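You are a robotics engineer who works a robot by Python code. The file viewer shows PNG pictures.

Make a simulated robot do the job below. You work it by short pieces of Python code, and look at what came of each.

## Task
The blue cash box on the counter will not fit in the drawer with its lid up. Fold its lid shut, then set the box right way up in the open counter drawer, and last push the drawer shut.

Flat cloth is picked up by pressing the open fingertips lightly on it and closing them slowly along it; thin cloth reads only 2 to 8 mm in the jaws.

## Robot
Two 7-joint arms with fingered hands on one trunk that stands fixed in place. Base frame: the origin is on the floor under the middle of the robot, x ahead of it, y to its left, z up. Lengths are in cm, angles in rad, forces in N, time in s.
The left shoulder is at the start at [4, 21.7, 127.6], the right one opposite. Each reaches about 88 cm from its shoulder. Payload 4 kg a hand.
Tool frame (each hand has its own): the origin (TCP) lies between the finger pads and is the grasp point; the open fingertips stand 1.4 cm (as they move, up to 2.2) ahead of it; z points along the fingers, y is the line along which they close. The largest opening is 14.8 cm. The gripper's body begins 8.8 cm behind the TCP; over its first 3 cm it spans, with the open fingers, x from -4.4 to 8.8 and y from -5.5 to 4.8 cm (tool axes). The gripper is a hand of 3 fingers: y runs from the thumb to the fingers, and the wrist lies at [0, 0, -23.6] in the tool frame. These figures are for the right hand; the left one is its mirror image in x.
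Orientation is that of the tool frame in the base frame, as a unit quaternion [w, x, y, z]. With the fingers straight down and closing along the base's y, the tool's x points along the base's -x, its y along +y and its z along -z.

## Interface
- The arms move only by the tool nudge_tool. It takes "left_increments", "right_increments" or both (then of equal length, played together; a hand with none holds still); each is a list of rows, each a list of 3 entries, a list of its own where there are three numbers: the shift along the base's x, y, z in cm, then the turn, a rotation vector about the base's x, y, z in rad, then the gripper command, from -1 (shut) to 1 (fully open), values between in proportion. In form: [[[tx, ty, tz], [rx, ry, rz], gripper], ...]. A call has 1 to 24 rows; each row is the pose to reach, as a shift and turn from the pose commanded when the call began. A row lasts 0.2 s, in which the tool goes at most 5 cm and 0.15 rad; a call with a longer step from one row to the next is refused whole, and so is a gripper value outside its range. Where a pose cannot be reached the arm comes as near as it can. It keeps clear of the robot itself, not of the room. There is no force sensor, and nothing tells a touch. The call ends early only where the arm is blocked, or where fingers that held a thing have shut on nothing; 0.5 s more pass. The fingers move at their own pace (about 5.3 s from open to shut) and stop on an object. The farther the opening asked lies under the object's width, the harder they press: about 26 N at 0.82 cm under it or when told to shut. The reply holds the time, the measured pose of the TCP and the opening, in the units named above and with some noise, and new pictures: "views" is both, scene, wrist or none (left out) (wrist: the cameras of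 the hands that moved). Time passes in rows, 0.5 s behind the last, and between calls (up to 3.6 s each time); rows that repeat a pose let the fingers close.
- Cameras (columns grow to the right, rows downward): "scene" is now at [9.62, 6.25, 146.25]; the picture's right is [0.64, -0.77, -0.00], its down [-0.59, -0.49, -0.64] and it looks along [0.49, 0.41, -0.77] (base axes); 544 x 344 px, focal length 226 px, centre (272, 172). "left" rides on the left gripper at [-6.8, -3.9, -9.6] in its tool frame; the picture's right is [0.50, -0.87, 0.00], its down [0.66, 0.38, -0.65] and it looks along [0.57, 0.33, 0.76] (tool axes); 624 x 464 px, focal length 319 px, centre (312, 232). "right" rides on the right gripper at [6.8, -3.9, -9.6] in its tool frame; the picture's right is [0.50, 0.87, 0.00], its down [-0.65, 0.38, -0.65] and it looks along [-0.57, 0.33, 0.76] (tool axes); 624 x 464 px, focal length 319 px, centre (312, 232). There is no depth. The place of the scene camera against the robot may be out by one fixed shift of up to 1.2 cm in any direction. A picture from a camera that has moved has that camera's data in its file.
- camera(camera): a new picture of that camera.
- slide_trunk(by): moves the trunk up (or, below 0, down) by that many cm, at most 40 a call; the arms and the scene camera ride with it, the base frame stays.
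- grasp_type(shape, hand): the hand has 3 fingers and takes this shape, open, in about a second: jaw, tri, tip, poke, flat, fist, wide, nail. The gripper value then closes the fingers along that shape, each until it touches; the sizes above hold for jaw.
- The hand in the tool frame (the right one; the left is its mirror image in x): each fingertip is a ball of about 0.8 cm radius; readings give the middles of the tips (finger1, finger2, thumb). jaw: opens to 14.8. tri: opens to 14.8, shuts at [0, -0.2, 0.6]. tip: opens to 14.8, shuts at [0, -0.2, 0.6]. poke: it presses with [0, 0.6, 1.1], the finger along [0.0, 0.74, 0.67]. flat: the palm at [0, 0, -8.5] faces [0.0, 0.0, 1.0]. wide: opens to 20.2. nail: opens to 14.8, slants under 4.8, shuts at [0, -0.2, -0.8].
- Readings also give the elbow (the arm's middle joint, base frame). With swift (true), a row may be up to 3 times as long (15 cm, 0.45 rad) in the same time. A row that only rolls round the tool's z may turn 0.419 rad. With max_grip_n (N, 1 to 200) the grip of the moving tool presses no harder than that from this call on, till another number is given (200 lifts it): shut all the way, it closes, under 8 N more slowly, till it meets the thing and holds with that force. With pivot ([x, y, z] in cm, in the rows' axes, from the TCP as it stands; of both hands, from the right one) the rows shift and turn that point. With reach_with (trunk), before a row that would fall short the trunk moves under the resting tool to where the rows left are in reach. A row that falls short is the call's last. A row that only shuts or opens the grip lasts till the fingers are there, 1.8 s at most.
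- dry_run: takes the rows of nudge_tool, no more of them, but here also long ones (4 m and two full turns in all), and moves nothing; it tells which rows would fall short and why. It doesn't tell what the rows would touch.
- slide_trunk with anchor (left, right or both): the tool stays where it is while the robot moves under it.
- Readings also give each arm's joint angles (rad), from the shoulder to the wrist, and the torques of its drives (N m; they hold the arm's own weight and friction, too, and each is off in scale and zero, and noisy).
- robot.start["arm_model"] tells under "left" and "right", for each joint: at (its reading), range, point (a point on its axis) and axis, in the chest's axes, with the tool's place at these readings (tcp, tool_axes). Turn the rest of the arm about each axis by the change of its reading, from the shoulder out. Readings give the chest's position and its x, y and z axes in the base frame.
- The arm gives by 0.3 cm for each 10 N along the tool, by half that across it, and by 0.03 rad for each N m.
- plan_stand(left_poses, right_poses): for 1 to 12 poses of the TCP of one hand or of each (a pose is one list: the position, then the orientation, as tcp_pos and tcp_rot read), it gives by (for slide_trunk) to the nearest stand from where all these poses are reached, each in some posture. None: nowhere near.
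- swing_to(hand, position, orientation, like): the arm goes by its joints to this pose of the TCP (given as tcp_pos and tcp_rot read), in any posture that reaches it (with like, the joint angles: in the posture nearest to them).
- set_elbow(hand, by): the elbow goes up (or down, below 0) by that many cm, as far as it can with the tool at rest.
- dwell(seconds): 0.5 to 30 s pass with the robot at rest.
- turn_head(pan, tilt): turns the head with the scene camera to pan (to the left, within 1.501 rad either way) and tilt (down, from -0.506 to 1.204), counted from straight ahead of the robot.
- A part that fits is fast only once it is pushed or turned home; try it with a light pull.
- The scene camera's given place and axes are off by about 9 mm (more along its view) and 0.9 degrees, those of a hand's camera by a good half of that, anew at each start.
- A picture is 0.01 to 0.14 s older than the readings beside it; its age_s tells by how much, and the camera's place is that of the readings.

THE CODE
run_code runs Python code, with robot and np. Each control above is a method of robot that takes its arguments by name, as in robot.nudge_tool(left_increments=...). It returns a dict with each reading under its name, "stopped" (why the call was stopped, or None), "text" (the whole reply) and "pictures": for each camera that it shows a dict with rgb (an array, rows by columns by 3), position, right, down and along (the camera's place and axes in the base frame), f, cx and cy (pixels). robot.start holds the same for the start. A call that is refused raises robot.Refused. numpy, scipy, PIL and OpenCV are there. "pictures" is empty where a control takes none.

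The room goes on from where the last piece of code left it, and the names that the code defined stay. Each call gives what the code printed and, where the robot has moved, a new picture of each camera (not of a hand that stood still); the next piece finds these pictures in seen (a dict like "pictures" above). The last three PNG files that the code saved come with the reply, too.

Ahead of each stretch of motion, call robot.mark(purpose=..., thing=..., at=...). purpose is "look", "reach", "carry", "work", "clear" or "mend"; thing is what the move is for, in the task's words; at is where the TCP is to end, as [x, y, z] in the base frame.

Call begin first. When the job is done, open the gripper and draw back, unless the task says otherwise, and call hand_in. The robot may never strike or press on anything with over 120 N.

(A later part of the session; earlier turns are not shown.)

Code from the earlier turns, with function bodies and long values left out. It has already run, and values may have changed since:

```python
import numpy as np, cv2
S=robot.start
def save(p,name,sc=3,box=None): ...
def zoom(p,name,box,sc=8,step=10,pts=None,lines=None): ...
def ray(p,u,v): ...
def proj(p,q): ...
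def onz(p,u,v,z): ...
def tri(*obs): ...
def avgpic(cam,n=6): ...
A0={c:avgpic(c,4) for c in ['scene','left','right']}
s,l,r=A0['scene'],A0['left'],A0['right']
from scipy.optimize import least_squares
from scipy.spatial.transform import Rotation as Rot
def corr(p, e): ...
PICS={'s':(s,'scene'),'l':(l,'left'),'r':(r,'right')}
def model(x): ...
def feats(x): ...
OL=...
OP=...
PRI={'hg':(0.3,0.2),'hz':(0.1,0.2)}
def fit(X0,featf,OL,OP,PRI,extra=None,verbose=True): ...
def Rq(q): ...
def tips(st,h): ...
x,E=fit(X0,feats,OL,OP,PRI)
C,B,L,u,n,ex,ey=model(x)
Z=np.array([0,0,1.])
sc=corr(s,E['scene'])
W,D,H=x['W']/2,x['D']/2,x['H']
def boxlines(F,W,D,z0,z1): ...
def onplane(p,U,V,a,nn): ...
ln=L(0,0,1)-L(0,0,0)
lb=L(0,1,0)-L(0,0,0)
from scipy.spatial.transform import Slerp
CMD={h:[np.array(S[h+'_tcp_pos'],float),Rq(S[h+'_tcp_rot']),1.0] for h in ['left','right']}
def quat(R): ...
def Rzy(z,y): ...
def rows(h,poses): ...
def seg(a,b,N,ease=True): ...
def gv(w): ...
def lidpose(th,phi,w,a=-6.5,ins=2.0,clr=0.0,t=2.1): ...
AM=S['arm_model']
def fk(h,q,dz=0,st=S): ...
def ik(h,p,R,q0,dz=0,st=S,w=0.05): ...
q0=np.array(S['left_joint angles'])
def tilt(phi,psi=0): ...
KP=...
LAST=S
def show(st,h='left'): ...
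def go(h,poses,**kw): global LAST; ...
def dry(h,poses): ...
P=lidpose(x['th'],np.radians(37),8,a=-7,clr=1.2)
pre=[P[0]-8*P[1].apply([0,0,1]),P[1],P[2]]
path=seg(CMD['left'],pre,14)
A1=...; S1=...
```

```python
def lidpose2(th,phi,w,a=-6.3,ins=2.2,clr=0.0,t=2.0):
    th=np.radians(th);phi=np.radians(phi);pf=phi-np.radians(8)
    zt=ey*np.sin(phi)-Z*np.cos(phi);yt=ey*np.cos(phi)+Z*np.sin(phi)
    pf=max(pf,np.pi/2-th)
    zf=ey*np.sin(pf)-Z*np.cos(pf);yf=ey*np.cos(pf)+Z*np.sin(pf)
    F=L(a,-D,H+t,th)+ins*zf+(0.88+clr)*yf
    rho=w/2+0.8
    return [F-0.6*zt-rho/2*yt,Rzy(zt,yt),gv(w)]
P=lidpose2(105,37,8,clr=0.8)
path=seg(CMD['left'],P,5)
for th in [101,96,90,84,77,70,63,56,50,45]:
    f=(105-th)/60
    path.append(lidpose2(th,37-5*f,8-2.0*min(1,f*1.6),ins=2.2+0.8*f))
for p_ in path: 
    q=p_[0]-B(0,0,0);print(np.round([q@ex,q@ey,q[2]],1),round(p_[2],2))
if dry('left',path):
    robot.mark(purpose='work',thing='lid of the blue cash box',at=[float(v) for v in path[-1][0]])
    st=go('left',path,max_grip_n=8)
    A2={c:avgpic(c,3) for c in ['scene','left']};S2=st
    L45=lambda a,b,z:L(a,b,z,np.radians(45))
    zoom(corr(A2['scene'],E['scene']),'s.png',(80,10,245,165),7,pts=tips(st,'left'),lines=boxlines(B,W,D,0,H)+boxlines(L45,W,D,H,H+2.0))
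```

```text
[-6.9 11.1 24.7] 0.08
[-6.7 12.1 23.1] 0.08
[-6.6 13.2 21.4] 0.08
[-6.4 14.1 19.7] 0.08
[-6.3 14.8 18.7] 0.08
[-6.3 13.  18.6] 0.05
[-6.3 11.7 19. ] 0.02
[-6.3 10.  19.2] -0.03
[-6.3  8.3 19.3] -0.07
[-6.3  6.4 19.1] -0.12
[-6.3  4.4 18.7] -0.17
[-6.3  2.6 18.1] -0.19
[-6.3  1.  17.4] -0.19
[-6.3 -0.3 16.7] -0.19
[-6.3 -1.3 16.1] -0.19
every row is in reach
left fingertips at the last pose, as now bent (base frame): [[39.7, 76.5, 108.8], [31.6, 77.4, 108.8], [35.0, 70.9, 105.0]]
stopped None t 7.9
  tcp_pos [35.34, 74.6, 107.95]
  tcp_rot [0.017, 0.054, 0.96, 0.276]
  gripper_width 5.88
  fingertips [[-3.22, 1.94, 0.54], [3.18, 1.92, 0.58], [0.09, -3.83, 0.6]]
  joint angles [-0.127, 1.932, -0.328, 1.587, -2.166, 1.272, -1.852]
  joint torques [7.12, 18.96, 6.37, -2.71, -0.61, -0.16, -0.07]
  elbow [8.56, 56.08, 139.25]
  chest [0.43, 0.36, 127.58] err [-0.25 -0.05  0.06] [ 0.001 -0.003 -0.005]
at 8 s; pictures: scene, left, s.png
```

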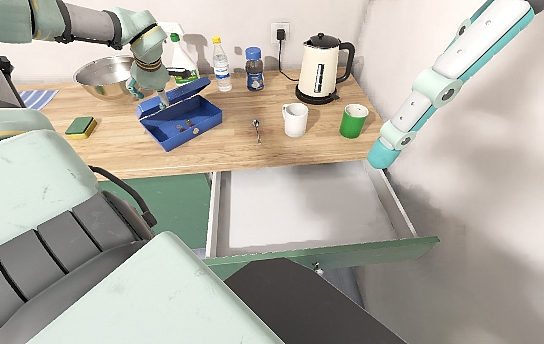

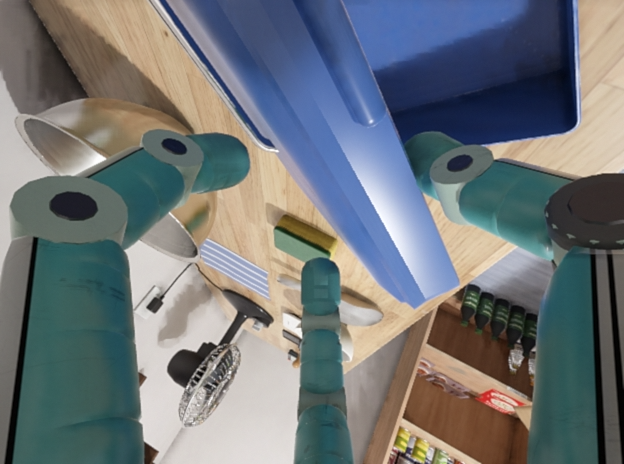

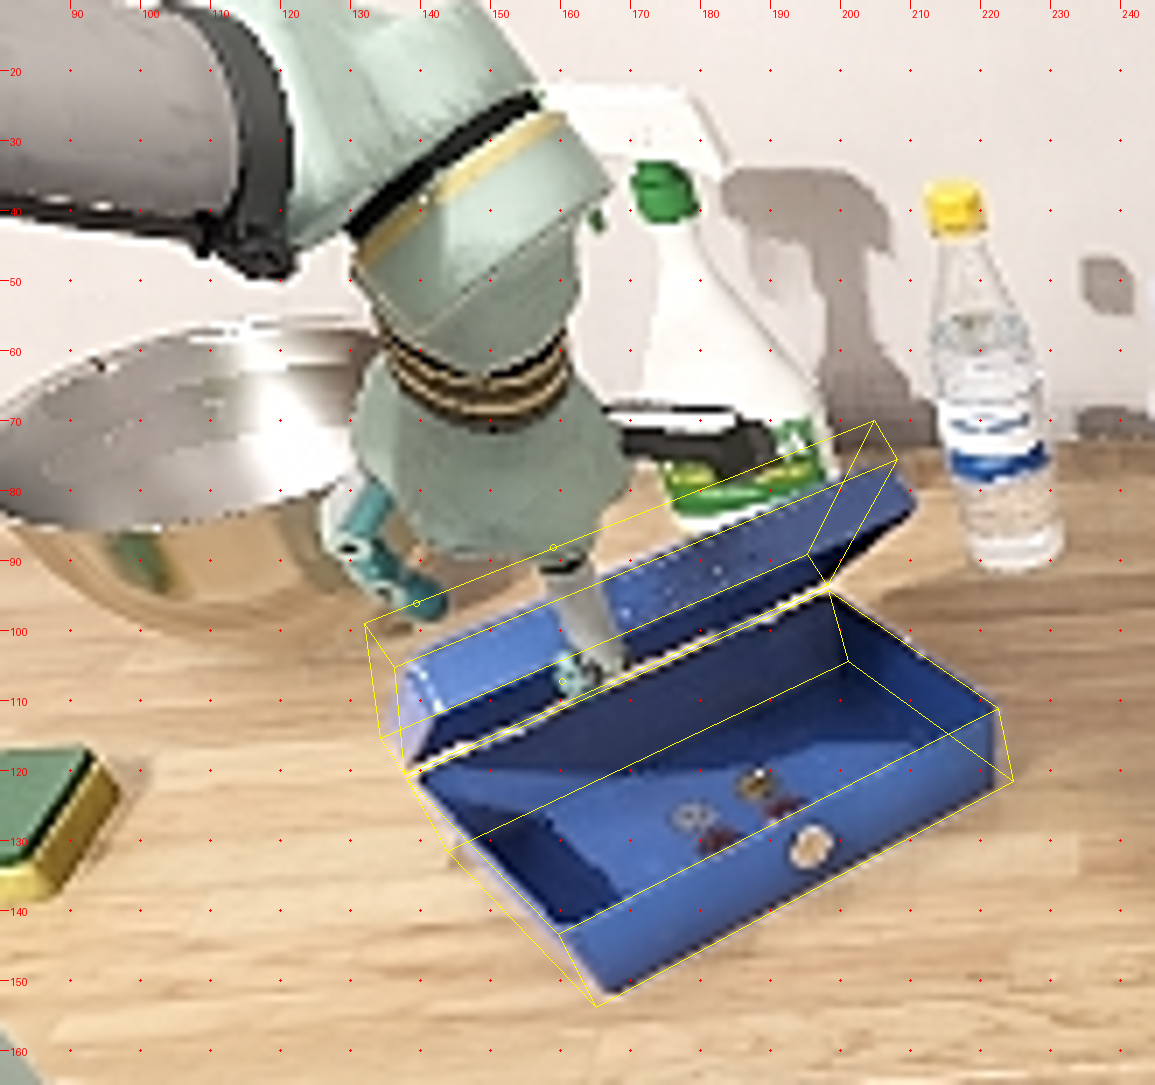

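```python
l2=corr(A2['left'],E['left'])
L39=lambda a,b,z:L(a,b,z,np.radians(38.5))
zoom(l2,'l.png',(120,0,624,330),3,step=20,lines=[(L39(-W,-D,H+k),L39(0,-D,H+k)) for k in (0,1,2,3)]+[(L39(-W,-D,H),L39(-W,-D,H+3)),(L39(-5.1,0,H+2),L39(-5.1,0,H+5)),(B(-W,-D,H),B(0,-D,H)),(B(-W,-D,H),B(-W,D,H))])
zoom(l2,'l2.png',(130,0,350,200),6,step=20)
```

```text
at 8 s; pictures: l.png, l2.png
```

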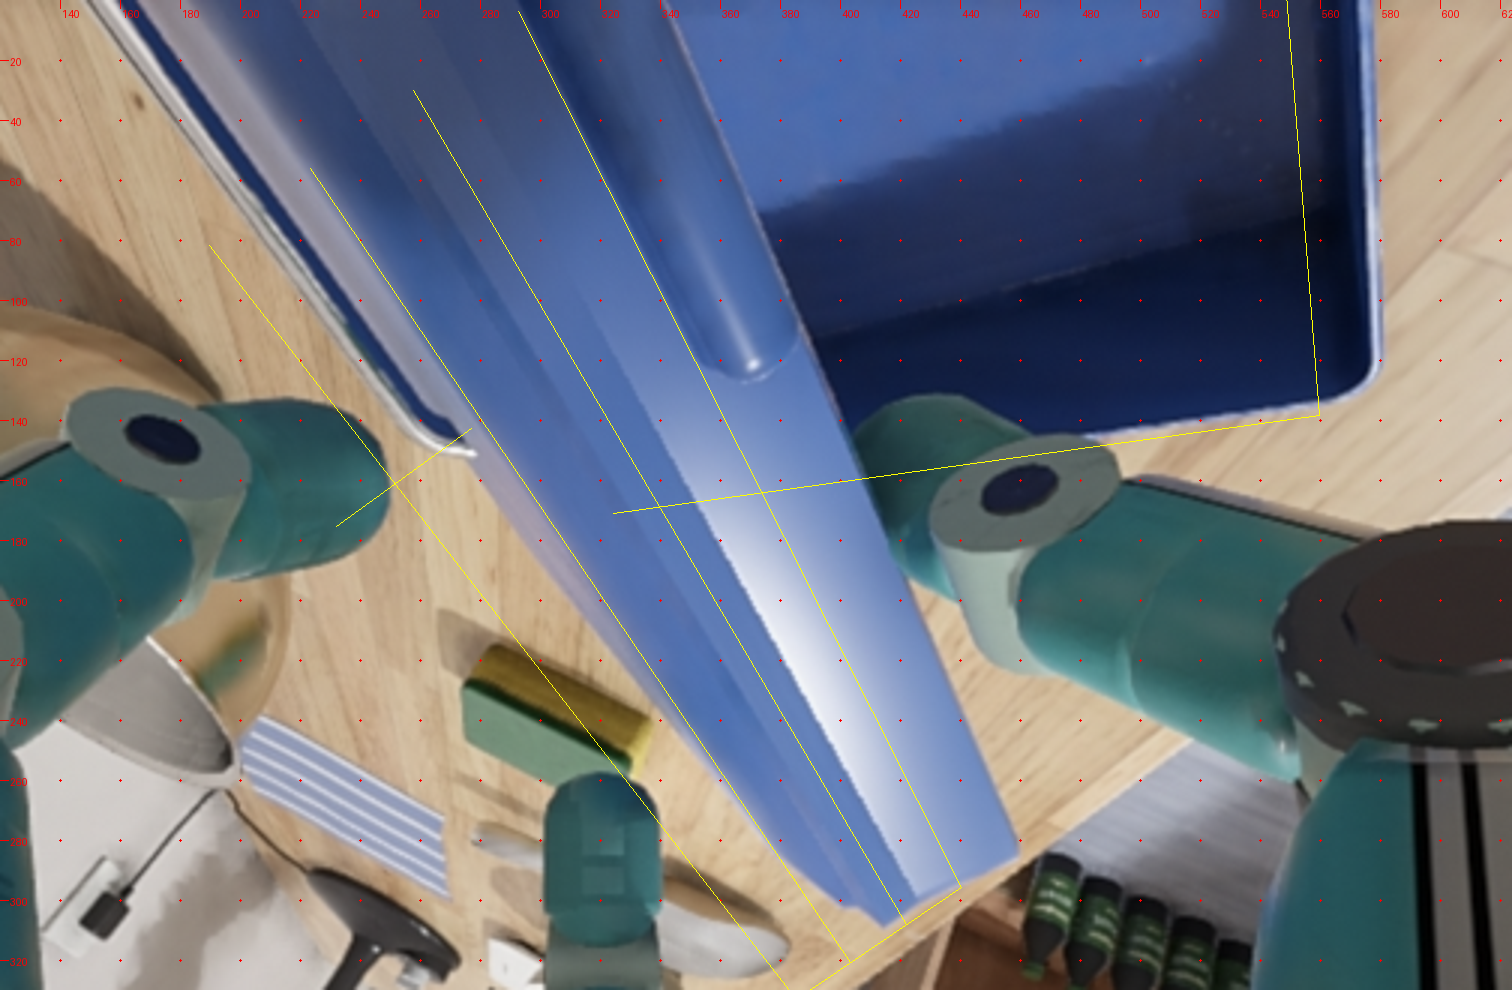

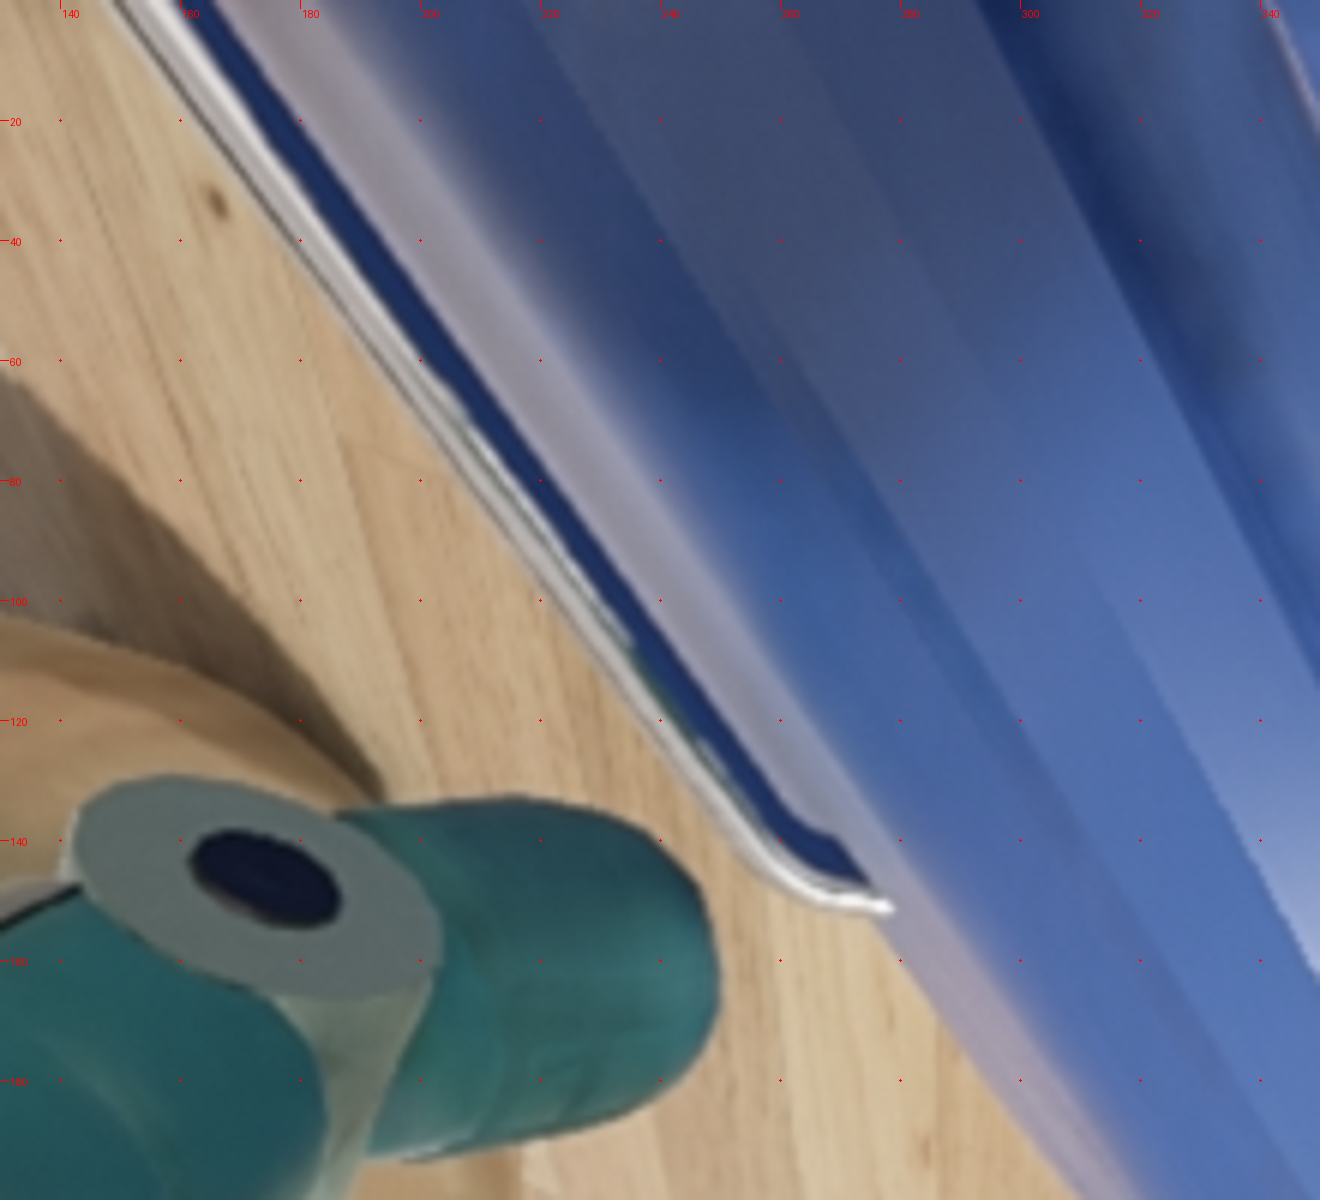

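```python
PICS['l1']=(A1['left'],'left');PICS['l2']=(A2['left'],'left');PICS['s2']=(A2['scene'],'scene')
def feats2(g):
    LN,PT=feats(g);C,B,L,u,n,ex,ey=model(g);W,D,H=g['W']/2,g['D']/2,g['H'];t2=g['th2']
    LN['lf2']=(L(0,-D,H,t2),ex);LN['ll2']=(L(-W,0,H,t2),L(-W,1,H,t2)-L(-W,0,H,t2));LN['lr2']=(L(W,0,H,t2),L(-W,1,H,t2)-L(-W,0,H,t2))
    PT['rivL']=L(-g['rv'],g['rb'],H+g['rz']);PT['rivR']=L(g['rv'],g['rb'],H+g['rz'])
    return LN,PT
X1=dict(x);X1.update(th2=0.65,rv=5.1,rb=0,rz=2)
OL2=[o for o in OL if o[1] not in('bfr','bfl')]+[
('l1','lf',[(247.5,1),(368,206)]),('l1','ll',[(378,206.5),(420,162.5),(462,117),(516,58)]),('l1','lb',[(520.5,2),(523.5,42)]),('l1','bbt',[(528.5,2),(531.5,32)]),('l1','blt',[(545,41.5),(622,20)]),('l1','cbot',[(375,354.5),(555,261.5)]),('l1','cback',[(237,190),(266,285)]),
('l2','bft',[(579,3),(581,118)]),('l2','blt',[(560,135),(487,146)]),('l2','lf2',[(342.5,2),(400,146),(458,281)]),('l2','cbot',[(515,247.5),(420,320),(347,375)]),
('s2','lf2',[(143,112),(158,106),(208,83.7)])]
OP2=OP+[('s','rivL',142.5,88),('s','rivR',169,77.5),('l1','rivL',385,20)]
x2,E2=fit(X1,feats2,OL2,OP2,dict(PRI,rb=(0,.5)))
```

```text
{'cy': (0.792, 0.0), 'cn': (61.689, 0.33), 'cz': (91.23, 0.34), 'ct': (3.256, 0.12), 'cb': (122.085, 0.57), 'uL': (-15.957, 0.35), 'uR': (49.503, 0.49), 'nF': (31.506, 0.38), 'tF': (1.631, 0.05), 'zF': (86.894, 0.45), 'zFb': (73.531, 0.58), 'sL': (-12.886, 0.39), 'sR': (46.34, 0.55), 'st': (1.227, 0.05), 'zS': (84.232, 0.67), 'zD': (76.747, 0.77), 'nI': (34.513, 0.43), 'bx': (41.547, 0.35), 'by': (75.08, 0.27), 'ba': (-0.109, 0.0), 'W': (25.002, 0.11), 'D': (16.922, 0.06), 'H': (4.003, 0.1), 'th': (1.829, 0.0), 'hg': (0.308, 0.03), 'hz': (-0.021, 0.04), 'knob0': (34.053, 0.44), 'knob1': (10.471, 0.38), 'knob2': (79.718, 1.25), 'spb0':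 (59.074, 0.99), 'spb1': (55.045, 1.27), 'spb2': (91.685, 1.24), 'spe0': (51.598, 0.78), 'spe1': (46.154, 1.0), 'spe2': (91.225, 1.17), 'kk0': (90.908, 1.96), 'kk1': (50.4, 1.33), 'kk2': (114.222, 0.81), 'plug0': (98.315, 2.37), 'plug1': (74.548, 2.16), 'plug2': (107.196, 1.11), 'coin0': (39.326, 0.37), 'coin1': (73.1, 0.48), 'coin2': (91.328, 0.6), 'lock0': (40.505, 0.36), 'lock1': (65.914, 0.4), 'lock2': (94.004, 0.55), 'cap0': (78.858, 1.55), 'cap1': (72.776, 1.81), 'cap2': (107.251, 0.95), 'spout0': (86.635, 1.8), 'spout1': (55.521, 1.43), 'spout2': (111.494, 0.86), 'th2': (0.638, 0.0), 'rv': (5.293, 0.08), 'rb': (-0.012, 0.19), 'rz': (2.576, 0.21)}
{'scene': array([ 0.723,  0.779,  1.165,  0.002, -0.002,  0.009]), 'left': array([ 6.710e-01, -3.000e-01,  1.126e+00,  5.000e-03, -3.000e-03,
       -1.000e-03]), 'right': array([ 0.102, -0.593,  0.74 ,  0.013, -0.003, -0.016])}
rms 1.3020529203422764
[(('s', 'cbot', 90, 181.3), np.float64(2.1)), (('s', 'cbot', 190, 173.8), np.float64(2.9)), (('s', 'rfl', 399, 237), np.float64(2.0)), (('s', 'bft', 221, 111.6), np.float64(-2.5)), (('l', 'fto', 496, 2), np.float64(3.8)), (('l', 'cbot', 259.3, 2), np.float64(-3.2)), (('l', 'cbot', 240.5, 140), np.float64(-5.7)), (('l', 'cbot', 226.5, 250), np.float64(-5.8)), (('l', 'cbot', 202.7, 445), np.float64(-3.8)), (('l', 'll', 80, 245), np.float64(3.2)), (('r', 'rsi', 198, 130), np.float64(2.1)), (('r', 'rfl', 217, 129), np.float64(-2.4)), (('l1', 'lf', 368, 206), np.float64(2.3)), (('l1', 'lb', 523.5, 42), np.float64(-2.5)), (('l1', 'cbot', 375, 354.5), np.float64(-4.7)), (('l1', 'cbot', 555, 261.5), np.float64(3.2)), (('l2', 'bft', 579, 3), np.float64(2.1)), (('l2', 'lf2', 342.5, 2), np.float64(4.6)), (('l2', 'lf2', 400, 146), np.float64(-2.3))] [ 0.  -0.6 -0.   1.   1.1  1.3  0.2 -0.2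  0.8  1.7 -0.8  2.3  0.8 -0.5
 -0.2  0.3 -1.5  1.5  2.2 -0.4 -2.7]
at 8 s; pictures: none, as the robot has not moved
```

```python
OL2=[(k,'ctop' if (nm=='cbot' and k in('l1','l2')) else nm,p_) for k,nm,p_ in OL2]
x2,E2=fit(X1,feats2,OL2,OP2,dict(PRI,rb=(0,.5)))
def overlay(p,cam,g,E,th,name,box,sc,t=2.5,pts=None):
    C,B,L,u,n,ex,ey=model(g);W,D,H=g['W']/2,g['D']/2,g['H'];q=corr(p,E[cam])
    ls=boxlines(B,W,D,0,H)+boxlines(lambda a,b,z:L(a,b,z,th),W,D,H,H+t)
    l2=[]
    for a,b in ls:
        for i in range(10):
            aa,bb=a+(b-a)*i/10,a+(b-a)*(i+1)/10
            if (aa-q['position'])@q['along']>2 and (bb-q['position'])@q['along']>2:l2.append((aa,bb))
    zoom(q,name,box,sc,step=20,lines=l2,pts=pts)
overlay(A2['left'],'left',x2,E2,x2['th2'],'l.png',(0,0,624,464),2.5,pts=tips(S2,'left'))
overlay(A0['left'],'left',x2,E2,x2['th'],'l0.png',(0,0,270,270),4)
overlay(A2['scene'],'scene',x2,E2,x2['th2'],'s.png',(110,60,245,165),9,pts=tips(S2,'left'))
```

```text
{'cy': (0.786, 0.0), 'cn': (62.477, 0.3), 'cz': (90.19, 0.35), 'ct': (3.906, 0.13), 'cb': (123.507, 0.57), 'uL': (-16.838, 0.33), 'uR': (50.04, 0.5), 'nF': (31.281, 0.33), 'tF': (1.68, 0.05), 'zF': (86.019, 0.45), 'zFb': (72.266, 0.58), 'sL': (-13.835, 0.38), 'sR': (46.942, 0.57), 'st': (1.255, 0.05), 'zS': (82.991, 0.68), 'zD': (75.305, 0.78), 'nI': (34.189, 0.39), 'bx': (41.622, 0.33), 'by': (75.543, 0.25), 'ba': (-0.111, 0.0), 'W': (25.182, 0.1), 'D': (16.981, 0.06), 'H': (4.723, 0.12), 'th': (1.842, 0.01), 'hg': (0.346, 0.02), 'hz': (0.061, 0.04), 'knob0': (33.854, 0.43), 'knob1': (10.236, 0.37), 'knob2': (78.538, 1.27), 'spb0': (59.795, 1.0), 'spb1': (55.778, 1.28), 'spb2': (90.579, 1.26), 'spe0': (52.08, 0.78), 'spe1': (46.712, 1.01), 'spe2': (90.159, 1.19), 'kk0': (92.393, 1.98), 'kk1': (50.854, 1.33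), 'kk2': (113.599, 0.83), 'plug0': (100.144, 2.41), 'plug1': (75.547, 2.18), 'plug2': (106.294, 1.14), 'coin0': (39.423, 0.35), 'coin1': (73.75, 0.47), 'coin2': (90.739, 0.61), 'lock0': (40.609, 0.34), 'lock1': (66.503, 0.39), 'lock2': (93.435, 0.55), 'cap0': (80.21, 1.57), 'cap1': (73.856, 1.83), 'cap2': (106.414, 0.98), 'spout0': (88.051, 1.82), 'spout1': (56.121, 1.43), 'spout2': (110.801, 0.89), 'th2': (0.648, 0.0), 'rv': (5.253, 0.08), 'rb': (0.066, 0.19), 'rz': (2.686, 0.21)}
{'scene': array([ 0.372,  0.807,  0.478, -0.002,  0.002,  0.013]), 'left': array([ 1.330e-01, -5.400e-01,  1.189e+00, -2.000e-03, -1.000e-03,
        4.000e-03]), 'right': array([ 0.033, -0.628,  0.178,  0.017, -0.007, -0.013])}
rms 1.1679459463632829
[(('s', 'rfl', 399, 237), np.float64(2.2)), (('l', 'fti', 480.5, 2), np.float64(-2.4)), (('l', 'fto', 496, 2), np.float64(2.6)), (('l', 'cbot', 259.3, 2), np.float64(2.9)), (('l', 'bft', 188, 174), np.float64(-2.7)), (('l', 'bfb', 83, 11), np.float64(-4.9)), (('l', 'bfb', 192, 155), np.float64(-3.5)), (('r', 'fbo', 250, 83.5), np.float64(2.1)), (('r', 'rsi', 198, 130), np.float64(2.3)), (('r', 'rfl', 217, 129), np.float64(-2.3)), (('l1', 'lb', 520.5, 2), np.float64(2.2)), (('l2', 'bft', 579, 3), np.float64(2.4)), (('l2', 'lf2', 342.5, 2), np.float64(4.6)), (('l2', 'lf2', 400, 146), np.float64(-2.6)), (('l2', 'ctop', 515, 247.5), np.float64(-6.1)), (('l2', 'ctop', 347, 375), np.float64(4.1))] [ 0.2 -0.2  0.1  0.5  1.2  0.5 -0.2  0.1  1.2  0.3 -1.4  2.4 -0.3 -0.2
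  0.7  0.1 -1.6  0.4  2.8 -1.2 -2.1]
at 8 s; pictures: l.png, l0.png, s.png
```

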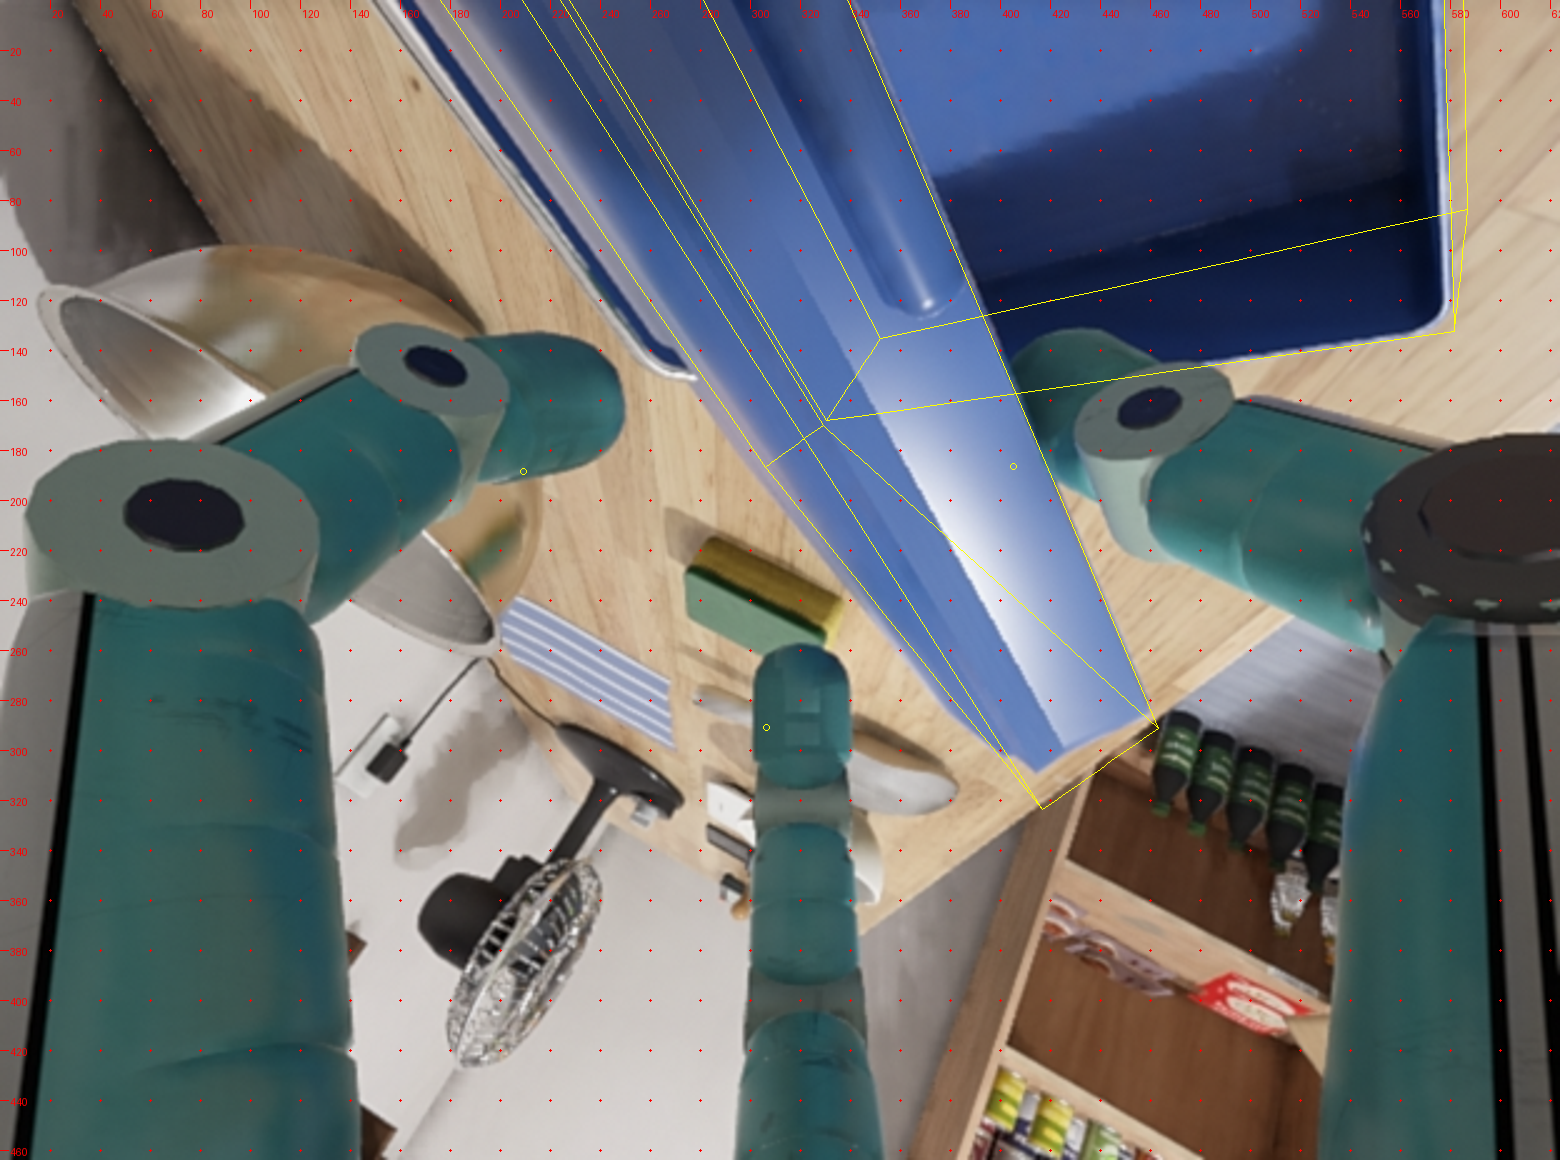

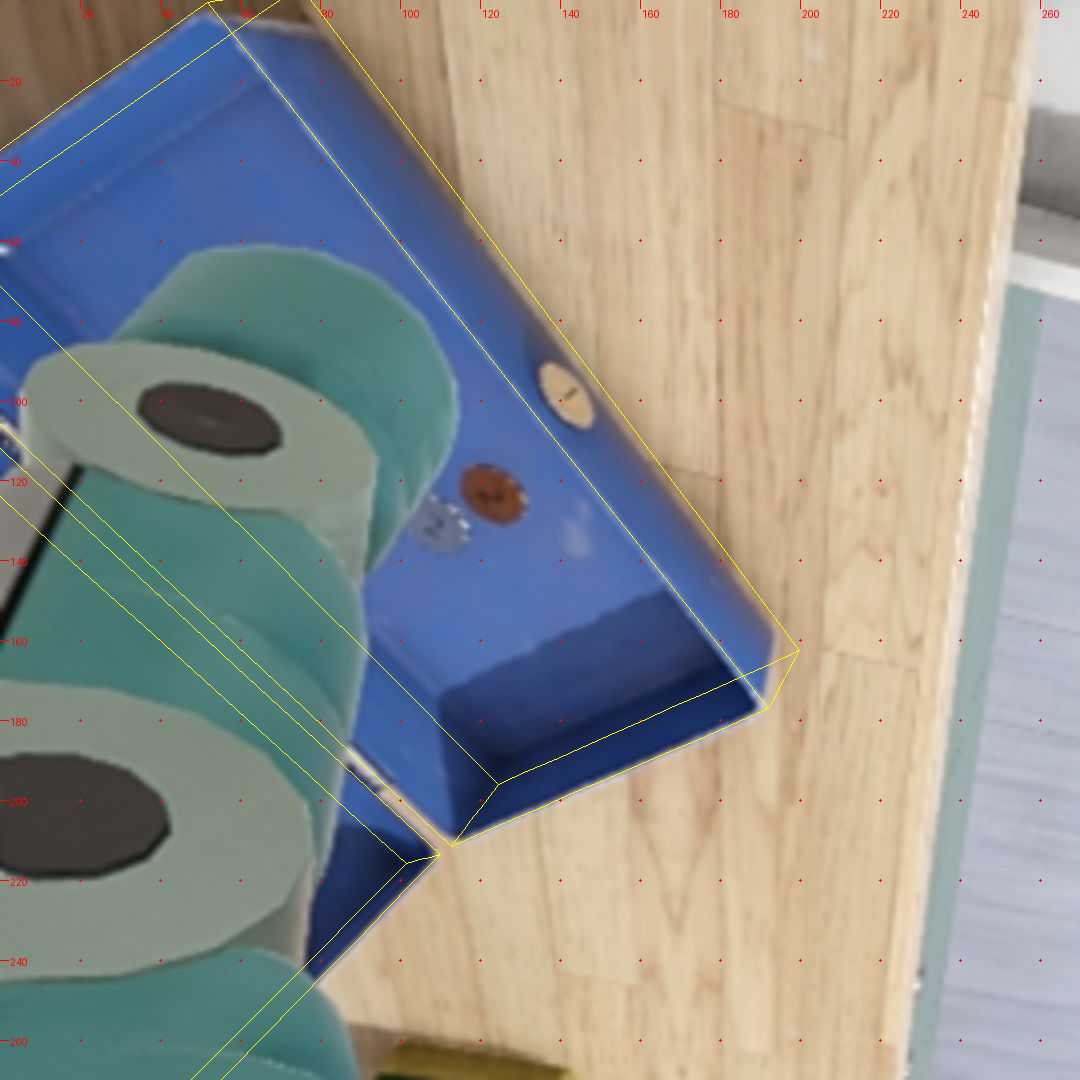

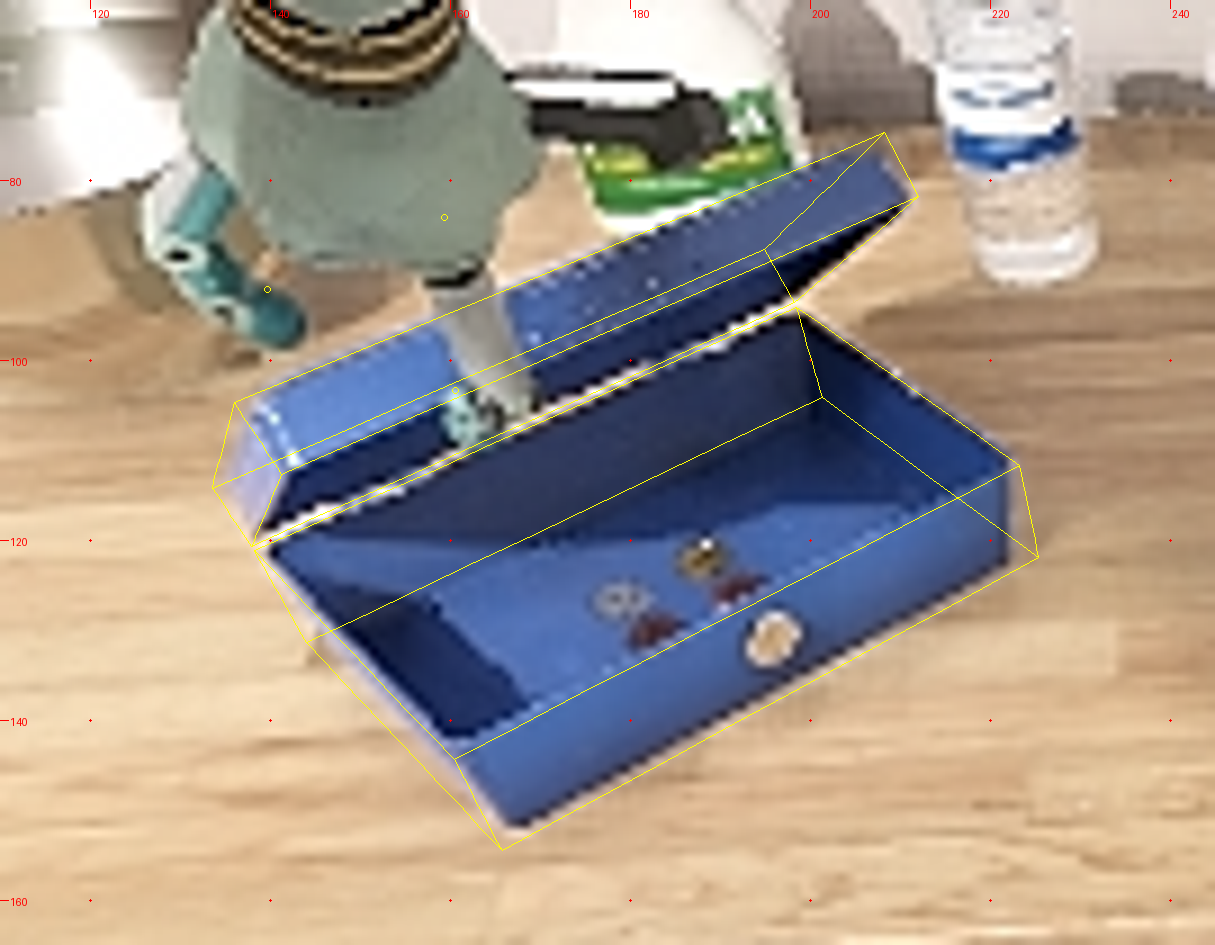

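```python
from scipy.ndimage import map_coordinates, gaussian_filter
def edgepts(p,a,b,N=8,w=3):
    im=np.asarray(p['rgb'],float);a=np.array(a,float);b=np.array(b,float);d=(b-a)/np.linalg.norm(b-a);nn=np.array([-d[1],d[0]]);o=[]
    ss=np.arange(-w-1,w+1.01,.1)
    for t in np.linspace(0,1,N):
        c=a+(b-a)*t;pr=0
        for k in (-1.5,-.5,.5,1.5):
            q=c+k*d+ss[:,None]*nn
            pr=pr+np.array([map_coordinates(im[...,ch],[q[:,1]-.5,q[:,0]-.5],order=1,mode='nearest') for ch in range(3)])
        g=np.linalg.norm(pr[:,20:]-pr[:,:-20],axis=0);j=np.argmax(g);o.append((c+ss[10+j]*nn,ss[10+j]))
    return o
for k,a,b in [('l',(259.3,2),(203.5,440)),('l2',(343,3),(456,277)),('l2',(343,375),(512,249)),('r',(224,251),(503,196.5)),('s',(90,181.3),(360,159.7))]:
    print(k,[round(o[1],1) for o in edgepts(PICS[k][0],a,b,14,4)])
for k,st_ in [('l',S),('l1',S1),('l2',S2)]:
    print(k,[proj(PICS[k][0],t).round(0) for t in tips(st_,'left')])
PICS['s1']=(A1['scene'],'scene')
TIPOBS=[('l2',tips(S2,'left')[0],222,161,4),('l2',tips(S2,'left')[1],320,277,3),('l2',tips(S2,'left')[2],430,160,5),
('l1',tips(S1,'left')[0],192,150,4),('l1',tips(S1,'left')[1],320,292,3),('l1',tips(S1,'left')[2],454,149,4),
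('s',tips(S,'left')[0],219.5,25,1),('s',tips(S,'left')[1],155.5,48.5,1),('s',tips(S,'left')[2],239.5,54,1),('s',tips(S,'right')[0],376.3,157,1.5),
('s1',tips(S1,'left')[1],102,50,1),('s2',tips(S2,'left')[1],141,96,1),('r',tips(S,'right')[1],303,337,4)]
def extra(g,Q):
    return np.concatenate([(proj(Q[k],t)-[U,V])/sg for k,t,U,V,sg in TIPOBS])
def feats3(g):
    LN,PT=feats2(g);C,B,L,u,n,ex,ey=model(g)
    LN['bfb']=(B(0,-g['D']/2+g['tp'],0),ex)
    return LN,PT
X1=dict(x2,tp=0.4)
OL3=[o for o in OL2 if not(o[0]=='l2' and o[1] in('ctop','lf2'))]+[('l2','lf2',[tuple(o[0]) for o in edgepts(PICS['l2'][0],(343,3),(456,277),4,3)][1:]),('l2','ctop',[tuple(o[0]) for o in edgepts(PICS['l2'][0],(355,366),(512,249),2,4)])]
def ex3(g,Q): return list(extra(g,Q))+[(g['coin2']-g['cz']-.4)/.2,(g['spe2']-g['cz']-.3)/.3]
x2,E2=fit(X1,feats3,OL3,OP2,dict(PRI,rb=(0,.5)),ex3)
```

```text
l [np.float64(3.8), np.float64(-1.3), np.float64(4.0), np.float64(-1.0), np.float64(-1.2), np.float64(-0.8), np.float64(-0.9), np.float64(-0.5), np.float64(-0.6), np.float64(-0.9), np.float64(-0.3), np.float64(-0.4), np.float64(-0.5), np.float64(-0.9)]
l2 [np.float64(1.3), np.float64(1.0), np.float64(0.7), np.float64(0.7), np.float64(-1.4), np.float64(-1.5), np.float64(-1.7), np.float64(0.2), np.float64(-0.0), np.float64(-3.2), np.float64(-1.3), np.float64(-1.3), np.float64(-1.6), np.float64(-2.0)]
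l2 [np.float64(-1.8), np.float64(0.5), np.float64(0.8), np.float64(0.7), np.float64(0.9), np.float64(1.1), np.float64(1.2), np.float64(4.0), np.float64(1.2), np.float64(1.6), np.float64(1.5), np.float64(1.6), np.float64(1.7), np.float64(1.8)]
r [np.float64(0.4), np.float64(-0.6), np.float64(-0.0), np.float64(-0.3), np.float64(-0.6), np.float64(-0.3), np.float64(4.0), np.float64(0.1), np.float64(0.1), np.float64(0.3), np.float64(0.1), np.float64(4.0), np.float64(-0.2), np.float64(2.9)]
s [np.float64(-2.7), np.float64(-1.2), np.float64(0.5), np.float64(0.3), np.float64(-0.0), np.float64(0.5), np.float64(-1.0), np.float64(-0.1), np.float64(-1.6), np.float64(-0.8), np.float64(-3.3), np.float64(0.4), np.float64(0.2), np.float64(-1.2)]
l [array([ 91., 106.]), array([313., 328.]), array([543., 108.])]
l1 [array([194., 161.]), array([309., 286.]), array([422., 159.])]
l2 [array([223., 179.]), array([309., 276.]), array([399., 178.])]
{'cy': (0.786, 0.0), 'cn': (62.997, 0.1), 'cz': (90.634, 0.14), 'ct': (3.803, 0.12), 'cb': (124.54, 0.33), 'uL': (-17.41, 0.16), 'uR': (50.004, 0.27), 'nF': (31.882, 0.12), 'tF': (1.686, 0.05), 'zF': (86.058, 0.24), 'zFb': (72.234, 0.37), 'sL': (-14.442, 0.2), 'sR': (46.932, 0.38), 'st': (1.26, 0.05), 'zS': (82.919, 0.51), 'zD': (75.173, 0.6), 'nI': (34.813, 0.22), 'bx': (41.638, 0.08), 'by': (76.004, 0.12), 'ba': (-0.109, 0.0), 'W': (24.941, 0.06), 'D': (16.938, 0.04), 'H': (5.167, 0.1), 'th': (1.834, 0.0), 'hg': (0.336, 0.02), 'hz': (0.035, 0.04), 'knob0': (33.97, 0.29), 'knob1': (10.777, 0.22), 'knob2': (79.112, 1.19), 'spb0': (59.947, 0.94), 'spb1': (56.432, 1.26), 'spb2': (91.095, 1.23), 'spe0': (52.072, 0.26), 'spe1': (47.113, 0.32), 'spe2': (90.92, 0.32), 'kk0': (92.277, 1.91), 'kk1': (51.247, 1.29), 'kk2': (114.267, 0.8), 'plug0': (100.358,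 2.39), 'plug1': (76.259, 2.2), 'plug2': (106.868, 1.12), 'coin0': (39.467, 0.12), 'coin1': (74.707, 0.24), 'coin2': (91.082, 0.23), 'lock0': (40.651, 0.11), 'lock1': (67.213, 0.33), 'lock2': (94.106, 0.47), 'cap0': (80.244, 1.52), 'cap1': (74.359, 1.81), 'cap2': (107.086, 0.94), 'spout0': (87.96, 1.76), 'spout1': (56.516, 1.4), 'spout2': (111.485, 0.85), 'th2': (0.639, 0.0), 'rv': (5.189, 0.07), 'rb': (0.049, 0.19), 'rz': (2.642, 0.21), 'tp': (0.753, 0.09)}
{'scene': array([ 0.525,  0.06 ,  0.247, -0.003, -0.005,  0.015]), 'left': array([-0.411,  0.066,  1.233,  0.   , -0.005, -0.   ]), 'right': array([ 0.362, -0.135,  0.024,  0.015, -0.006, -0.012])}
rms 0.9448819801712568
[(('s', 'rfl', 399, 237), np.float64(2.3)), (('l', 'fti', 480.5, 2), np.float64(-2.5)), (('l', 'fto', 496, 2), np.float64(2.4)), (('l', 'cbot', 240.5, 140), np.float64(-2.1)), (('l', 'cbot', 226.5, 250), np.float64(-2.2)), (('l', 'bft', 188, 174), np.float64(-3.5)), (('r', 'rsi', 198, 130), np.float64(2.0)), (('r', 'rfl', 217, 129), np.float64(-2.7)), (('l1', 'lb', 520.5, 2), np.float64(2.3)), (('l1', 'lb', 523.5, 42), np.float64(-2.1)), (('l2', 'bft', 579, 3), np.float64(2.4)), (('l2', 'lf2', np.float64(382.0533691659447), np.float64(93.76144507633182)), np.float64(3.0)), (('l2', 'lf2', np.float64(417.8710991669073), np.float64(185.85729608566717)), np.float64(-3.2))] [ 0.2 -0.3  0.1  0.7  0.1  0.3 -0.3 -0.5  1.4 -1.1  0.2  2.5  0.  -0.8
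 -0.   0.9 -0.3  0.   2.5 -0.9 -2.   1.1  2.5 -0.2  0.5 -1.4  1.9  0.5
  0.1 -0.5 -0.8 -1.2 -0.3  1.1  0.1  0.8 -0.3 -0.2 -0.6  1.2  0.1  0.1
 -0.8  0.5 -0.8  0.1 -0.5  0.2 -0. ]
at 8 s; pictures: none, as the robot has not moved
```

```python
x,E=x2,E2
C,B,L,u,n,ex,ey=model(x);W,D,H=x['W']/2,x['D']/2,x['H'];CZ=x['cz']
def boxaxes(beta):
    b=np.radians(beta);a1=u*np.cos(b)-n*np.sin(b);return a1,np.cross(Z,a1)
def lgrip(c,beta,al=45,w=11.5,gap=0,hz=3.2):
    a1,b1=boxaxes(beta);al=np.radians(al)
    zt=a1*np.cos(al)-Z*np.sin(al);yt=-a1*np.sin(al)-Z*np.cos(al)
    F=c-a1*(W+0.8+gap)+Z*hz
    return [F-0.6*zt-(w/2+.8)/2*yt,Rzy(zt,yt),gv(w)]
def rgrip(c,beta,T=.5,V=.6,roll=-150,gap=0,hz=3.2,db=0):
    a1,b1=boxaxes(beta);N=np.sqrt(1-T*T-V*V)
    zt=-N*a1+T*b1-V*Z;R=Rzy(zt,-a1);m=R.apply([0,1,0])
    R=R*Rot.from_rotvec([0,0,np.radians(90-roll)])
    F=c+a1*(W+0.8+gap)+Z*hz+db*b1
    return [F-0.6*zt-0.42*m,R,-1.0]
def track(h,q,prev,Ps,dz,N=6):
    for P in Ps:
        em=0
        for pp in seg(prev,P,N): q,e=ik(h,pp[0],pp[1],q,dz);em=max(em,e)
        prev=P;el=fk(h,q,dz)[2][3];print('  ',h,q.round(2),round(e,2),round(em,2),'elbow unz',np.round([el@u,el@n,el[2]]))
    return q
def down(az): # az: base azimuth of the thumb
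    az=np.radians(az);return Rzy(-Z,[-np.cos(az),-np.sin(az),0])
c1=C(-15,67.5,CZ);c2=C(14,51,75.2)
for dz in [-10,-18]:
    print('dz',dz)
    q=track('left',np.array(S2['left_joint angles']),CMD['left'],[[B(-3.8,-1,9.3),down(-80),0],[c1+[-3,2,9.3],down(-130),0]],0)
    track('left',q,[c1+[-3,2,9.3],down(-130),0],[lgrip(c1,10),lgrip(c2+18*Z,0),lgrip(c2,0)],dz)
    for roll in [-30,-150]:
        pr=[CMD['right'][0]+[0,0,dz],CMD['right'][1],1]
        P=rgrip(c1,10,roll=roll);print('  roll',roll,'turn',(P[1]*pr[1].inv()).magnitude())
        track('right',np.array(S2['right_joint angles']),pr,[P,rgrip(c2+18*Z,0,roll=roll),rgrip(c2,0,roll=roll)],dz)
```

```text
dz -10
   left [-1.13  2.06  0.    0.66 -0.81  1.36 -2.64] 0.6 0.6 elbow unz [-23.  53. 132.]
   left [-0.47  2.12 -0.38  1.62 -1.13  0.88 -2.73] 0.0 0.0 elbow unz [-27.  48. 142.]
   left [-0.35  1.75 -0.49  0.75 -0.67  1.88 -2.71] 0.0 0.0 elbow unz [-35.  47. 122.]
   left [-0.11  2.17 -0.54  2.29  0.35  0.22 -2.1 ] 0.0 0.0 elbow unz [-31.  43. 137.]
   left [-1.06  1.73  0.19  2.08  0.22 -0.02 -2.22] 0.0 0.0 elbow unz [-33.  49. 118.]
  roll -30 turn 1.5014772349303245
   right [ 1.58 -0.38 -2.08  1.11 -0.08  0.11  2.98] 8.49 8.49 elbow unz [ 30.  22. 117.]
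   right [ 1.73  0.06 -2.17  1.14 -0.26  0.77  2.62] 0.0 5.62 elbow unz [ 44.  13. 122.]
   right [ 1.32 -0.05 -2.16  0.73 -0.33  0.86  2.34] 0.0 0.0 elbow unz [ 40.  15. 107.]
  roll -150 turn 2.980441879485878
   right [ 1.3  -0.38 -1.57  1.06 -1.93  0.63 -0.13] 5.77 5.77 elbow unz [ 29.  21. 109.]
   right [ 1.36  0.14 -1.4   1.14 -1.43  1.11 -1.11] 0.0 2.86 elbow unz [ 45.  11. 110.]
   right [ 1.08 -0.   -1.39  0.73 -1.38  1.08 -1.56] 0.0 0.0 elbow unz [ 39.  13. 101.]
dz -18
   left [-1.13  2.06  0.    0.66 -0.81  1.36 -2.64] 0.6 0.6 elbow unz [-23.  53. 132.]
   left [-0.47  2.12 -0.38  1.62 -1.13  0.88 -2.73] 0.0 0.0 elbow unz [-27.  48. 142.]
   left [-0.13  1.86 -0.6   0.76 -0.78  2.03 -2.68] 0.0 0.0 elbow unz [-35.  46. 118.]
   left [ 0.06  2.34 -0.54  2.28  0.13  0.43 -1.82] 0.0 0.0 elbow unz [-31.  38. 134.]
   left [-0.37  1.89 -0.4   2.22  0.05  0.03 -1.92] 0.0 0.0 elbow unz [-33.  47. 118.]
  roll -30 turn 1.5014772349303245
   right [ 1.8  -0.38 -2.08  1.19  0.1   0.13  2.98] 8.33 8.33 elbow unz [ 30.  22. 116.]
   right [ 1.91  0.05 -2.22  1.17 -0.15  0.85  2.63] 0.0 5.51 elbow unz [ 43.  13. 120.]
   right [ 1.53  0.01 -2.22  0.99 -0.19  0.76  2.43] 0.0 0.0 elbow unz [ 42.  15. 106.]
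  roll -150 turn 2.980441879485878
   right [ 1.5  -0.38 -1.57  1.09 -1.79  0.66 -0.08] 5.49 5.49 elbow unz [ 30.  22. 107.]
   right [ 1.51  0.15 -1.41  1.17 -1.36  1.16 -1.04] 0.0 2.56 elbow unz [ 46.  11. 108.]
   right [ 1.21  0.1  -1.45  0.99 -1.37  1.03 -1.3 ] 0.0 0.0 elbow unz [43. 11. 97.]
at 8 s; pictures: none, as the robot has not moved
```

```python
# finger shape from the hand camera (joint discs), thumb in the tool's y-z plane
for nm,A,st_,pts in [('8.2',A0,S,[(19,203),(52,104.5)]),('4.8',A1,S1,[(36,204),(140,135)]),('3.8',A2,S2,[(73,205),(174,146)])]:
    p=corr(A['left'],E['left']);R=Rq(st_['left_tcp_rot']);t=np.array(st_['left_tcp_pos'])
    rad=np.array([-.866,.5,0]);nn=np.array([-.5,-.866,0])
    print(nm,[np.round([(q:=R.inv().apply(onplane(p,U,V,t+R.apply(nn*0.95),R.apply(nn))-t))@rad,q[2]],2) for U,V in pts])
def axes(g):
    g=np.radians(g);a1=u*np.cos(g)+n*np.sin(g);return a1,np.cross(Z,a1)
def clamp(c,g,psi=0,w=11,ins=4.5):
    a1,b1=axes(g);ps=np.radians(psi);zt=a1*np.cos(ps)-Z*np.sin(ps);yt=a1*np.sin(ps)+Z*np.cos(ps)
    far=c+a1*W
    return [far-zt*(2*W-ins+0.6)+yt*5.53,Rzy(zt,yt),gv(w)]
def press(c,g,a0=-4,b0=-1,w=11.4,h=9.3):
    a1,b1=axes(g);return [c+a0*a1+b0*b1+h*Z,Rzy(-Z,a1),gv(w)]
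g0=np.degrees(np.arctan2(ex@n,ex@u));print(g0,B(0,0,0)@u,B(0,0,0)@n)
c1=C(-22,67.5,CZ);c2=C(27,49,75.2)
for dz in [0,-8,-15]:
    print('dz',dz)
    track('left',np.array(S2['left_joint angles']),CMD['left'],[press(B(0,0,0),g0),press(c1,60),clamp(c1,60,ins=-2),clamp(c1,60),clamp(c2+22*Z,0),clamp(c2,0,6),clamp(c2-8*u-4*Z,0,18)],dz)
```

```text
8.2 [array([ 6.34, -4.69]), array([ 7.41, -1.94])]
4.8 [array([ 6.22, -4.57]), array([ 5.81, -1.36])]
3.8 [array([ 6.05, -4.22]), array([ 5.27, -0.99])]
38.73749459453176 -24.25411711035486 83.19948906333128
dz 0
   left [-0.61  2.16 -0.49  1.62 -1.57  0.4  -2.98] 13.64 13.64 elbow unz [-25.  50. 142.]
   left [-0.08  2.03 -0.65  1.87 -1.57  0.89 -2.98] 3.17 12.48 elbow unz [-34.  44. 142.]
   left [ 1.89  2.55 -2.55  1.79 -2.22 -0.76 -2.7 ] 1.78 1.78 elbow unz [-47.  15. 116.]
   left [ 2.1   2.55 -2.55  1.77 -2.34 -0.57 -2.74] 0.17 1.55 elbow unz [-45.  17. 111.]
   left [ 1.55  1.08 -2.55  1.91 -1.47 -1.11 -2.98] 2.47 5.5 elbow unz [-22.  54. 125.]
   left [ 1.09  0.73 -2.53  1.42 -1.19 -1.41 -2.95] 0.0 2.33 elbow unz [-12.  51. 112.]
   left [ 1.17  0.91 -2.55  1.55 -1.42 -1.14 -2.98] 1.88 1.88 elbow unz [-17.  53. 116.]
dz -8
   left [-0.42  2.25 -0.6   1.72 -1.57  0.46 -2.98] 15.48 15.48 elbow unz [-26.  47. 138.]
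   left [ 0.09  2.14 -0.66  1.95 -1.57  1.03 -2.98] 5.13 14.35 elbow unz [-34.  41. 138.]
   left [ 1.69  2.55 -2.42  2.   -1.99 -0.75 -2.86] 0.0 2.78 elbow unz [-48.  14. 114.]
   left [ 1.87  2.48 -2.39  1.99 -1.98 -0.52 -2.98] 0.0 0.0 elbow unz [-48.  17. 109.]
   left [ 0.2   1.22 -0.57  2.18 -2.29 -0.09 -2.86] 0.0 2.71 elbow unz [-33.  46. 106.]
   left [ 0.27  1.01 -0.97  1.73 -2.47 -0.41 -2.77] 0.0 0.0 elbow unz [-28.  44.  99.]
   left [ 0.21  1.21 -0.96  1.91 -2.47 -0.22 -2.81] 0.0 0.0 elbow unz [-33.  45. 105.]
dz -15
   left [-0.28  2.33 -0.64  1.78 -1.57  0.52 -2.98] 17.5 17.5 elbow unz [-26.  44. 135.]
   left [ 0.19  2.22 -0.6   1.99 -1.57  1.18 -2.98] 7.28 16.41 elbow unz [-35.  39. 133.]
   left [ 1.47  2.55 -2.24  2.15 -1.81 -0.75 -2.89] 0.0 4.88 elbow unz [-49.  14. 114.]
   left [ 1.78  2.52 -2.15  2.13 -1.97 -0.33 -2.98] 0.0 0.0 elbow unz [-48.  15. 105.]
   left [ 0.27  1.28 -0.45  2.28 -2.29  0.07 -2.78] 0.0 2.3 elbow unz [-33.  47. 102.]
   left [ 0.26  1.1  -0.85  1.94 -2.44 -0.23 -2.82] 0.0 0.0 elbow unz [-30.  45.  95.]
   left [ 0.2   1.33 -0.83  2.09 -2.42 -0.09 -2.82] 0.0 0.0 elbow unz [-34.  46. 102.]
at 8 s; pictures: none, as the robot has not moved
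```

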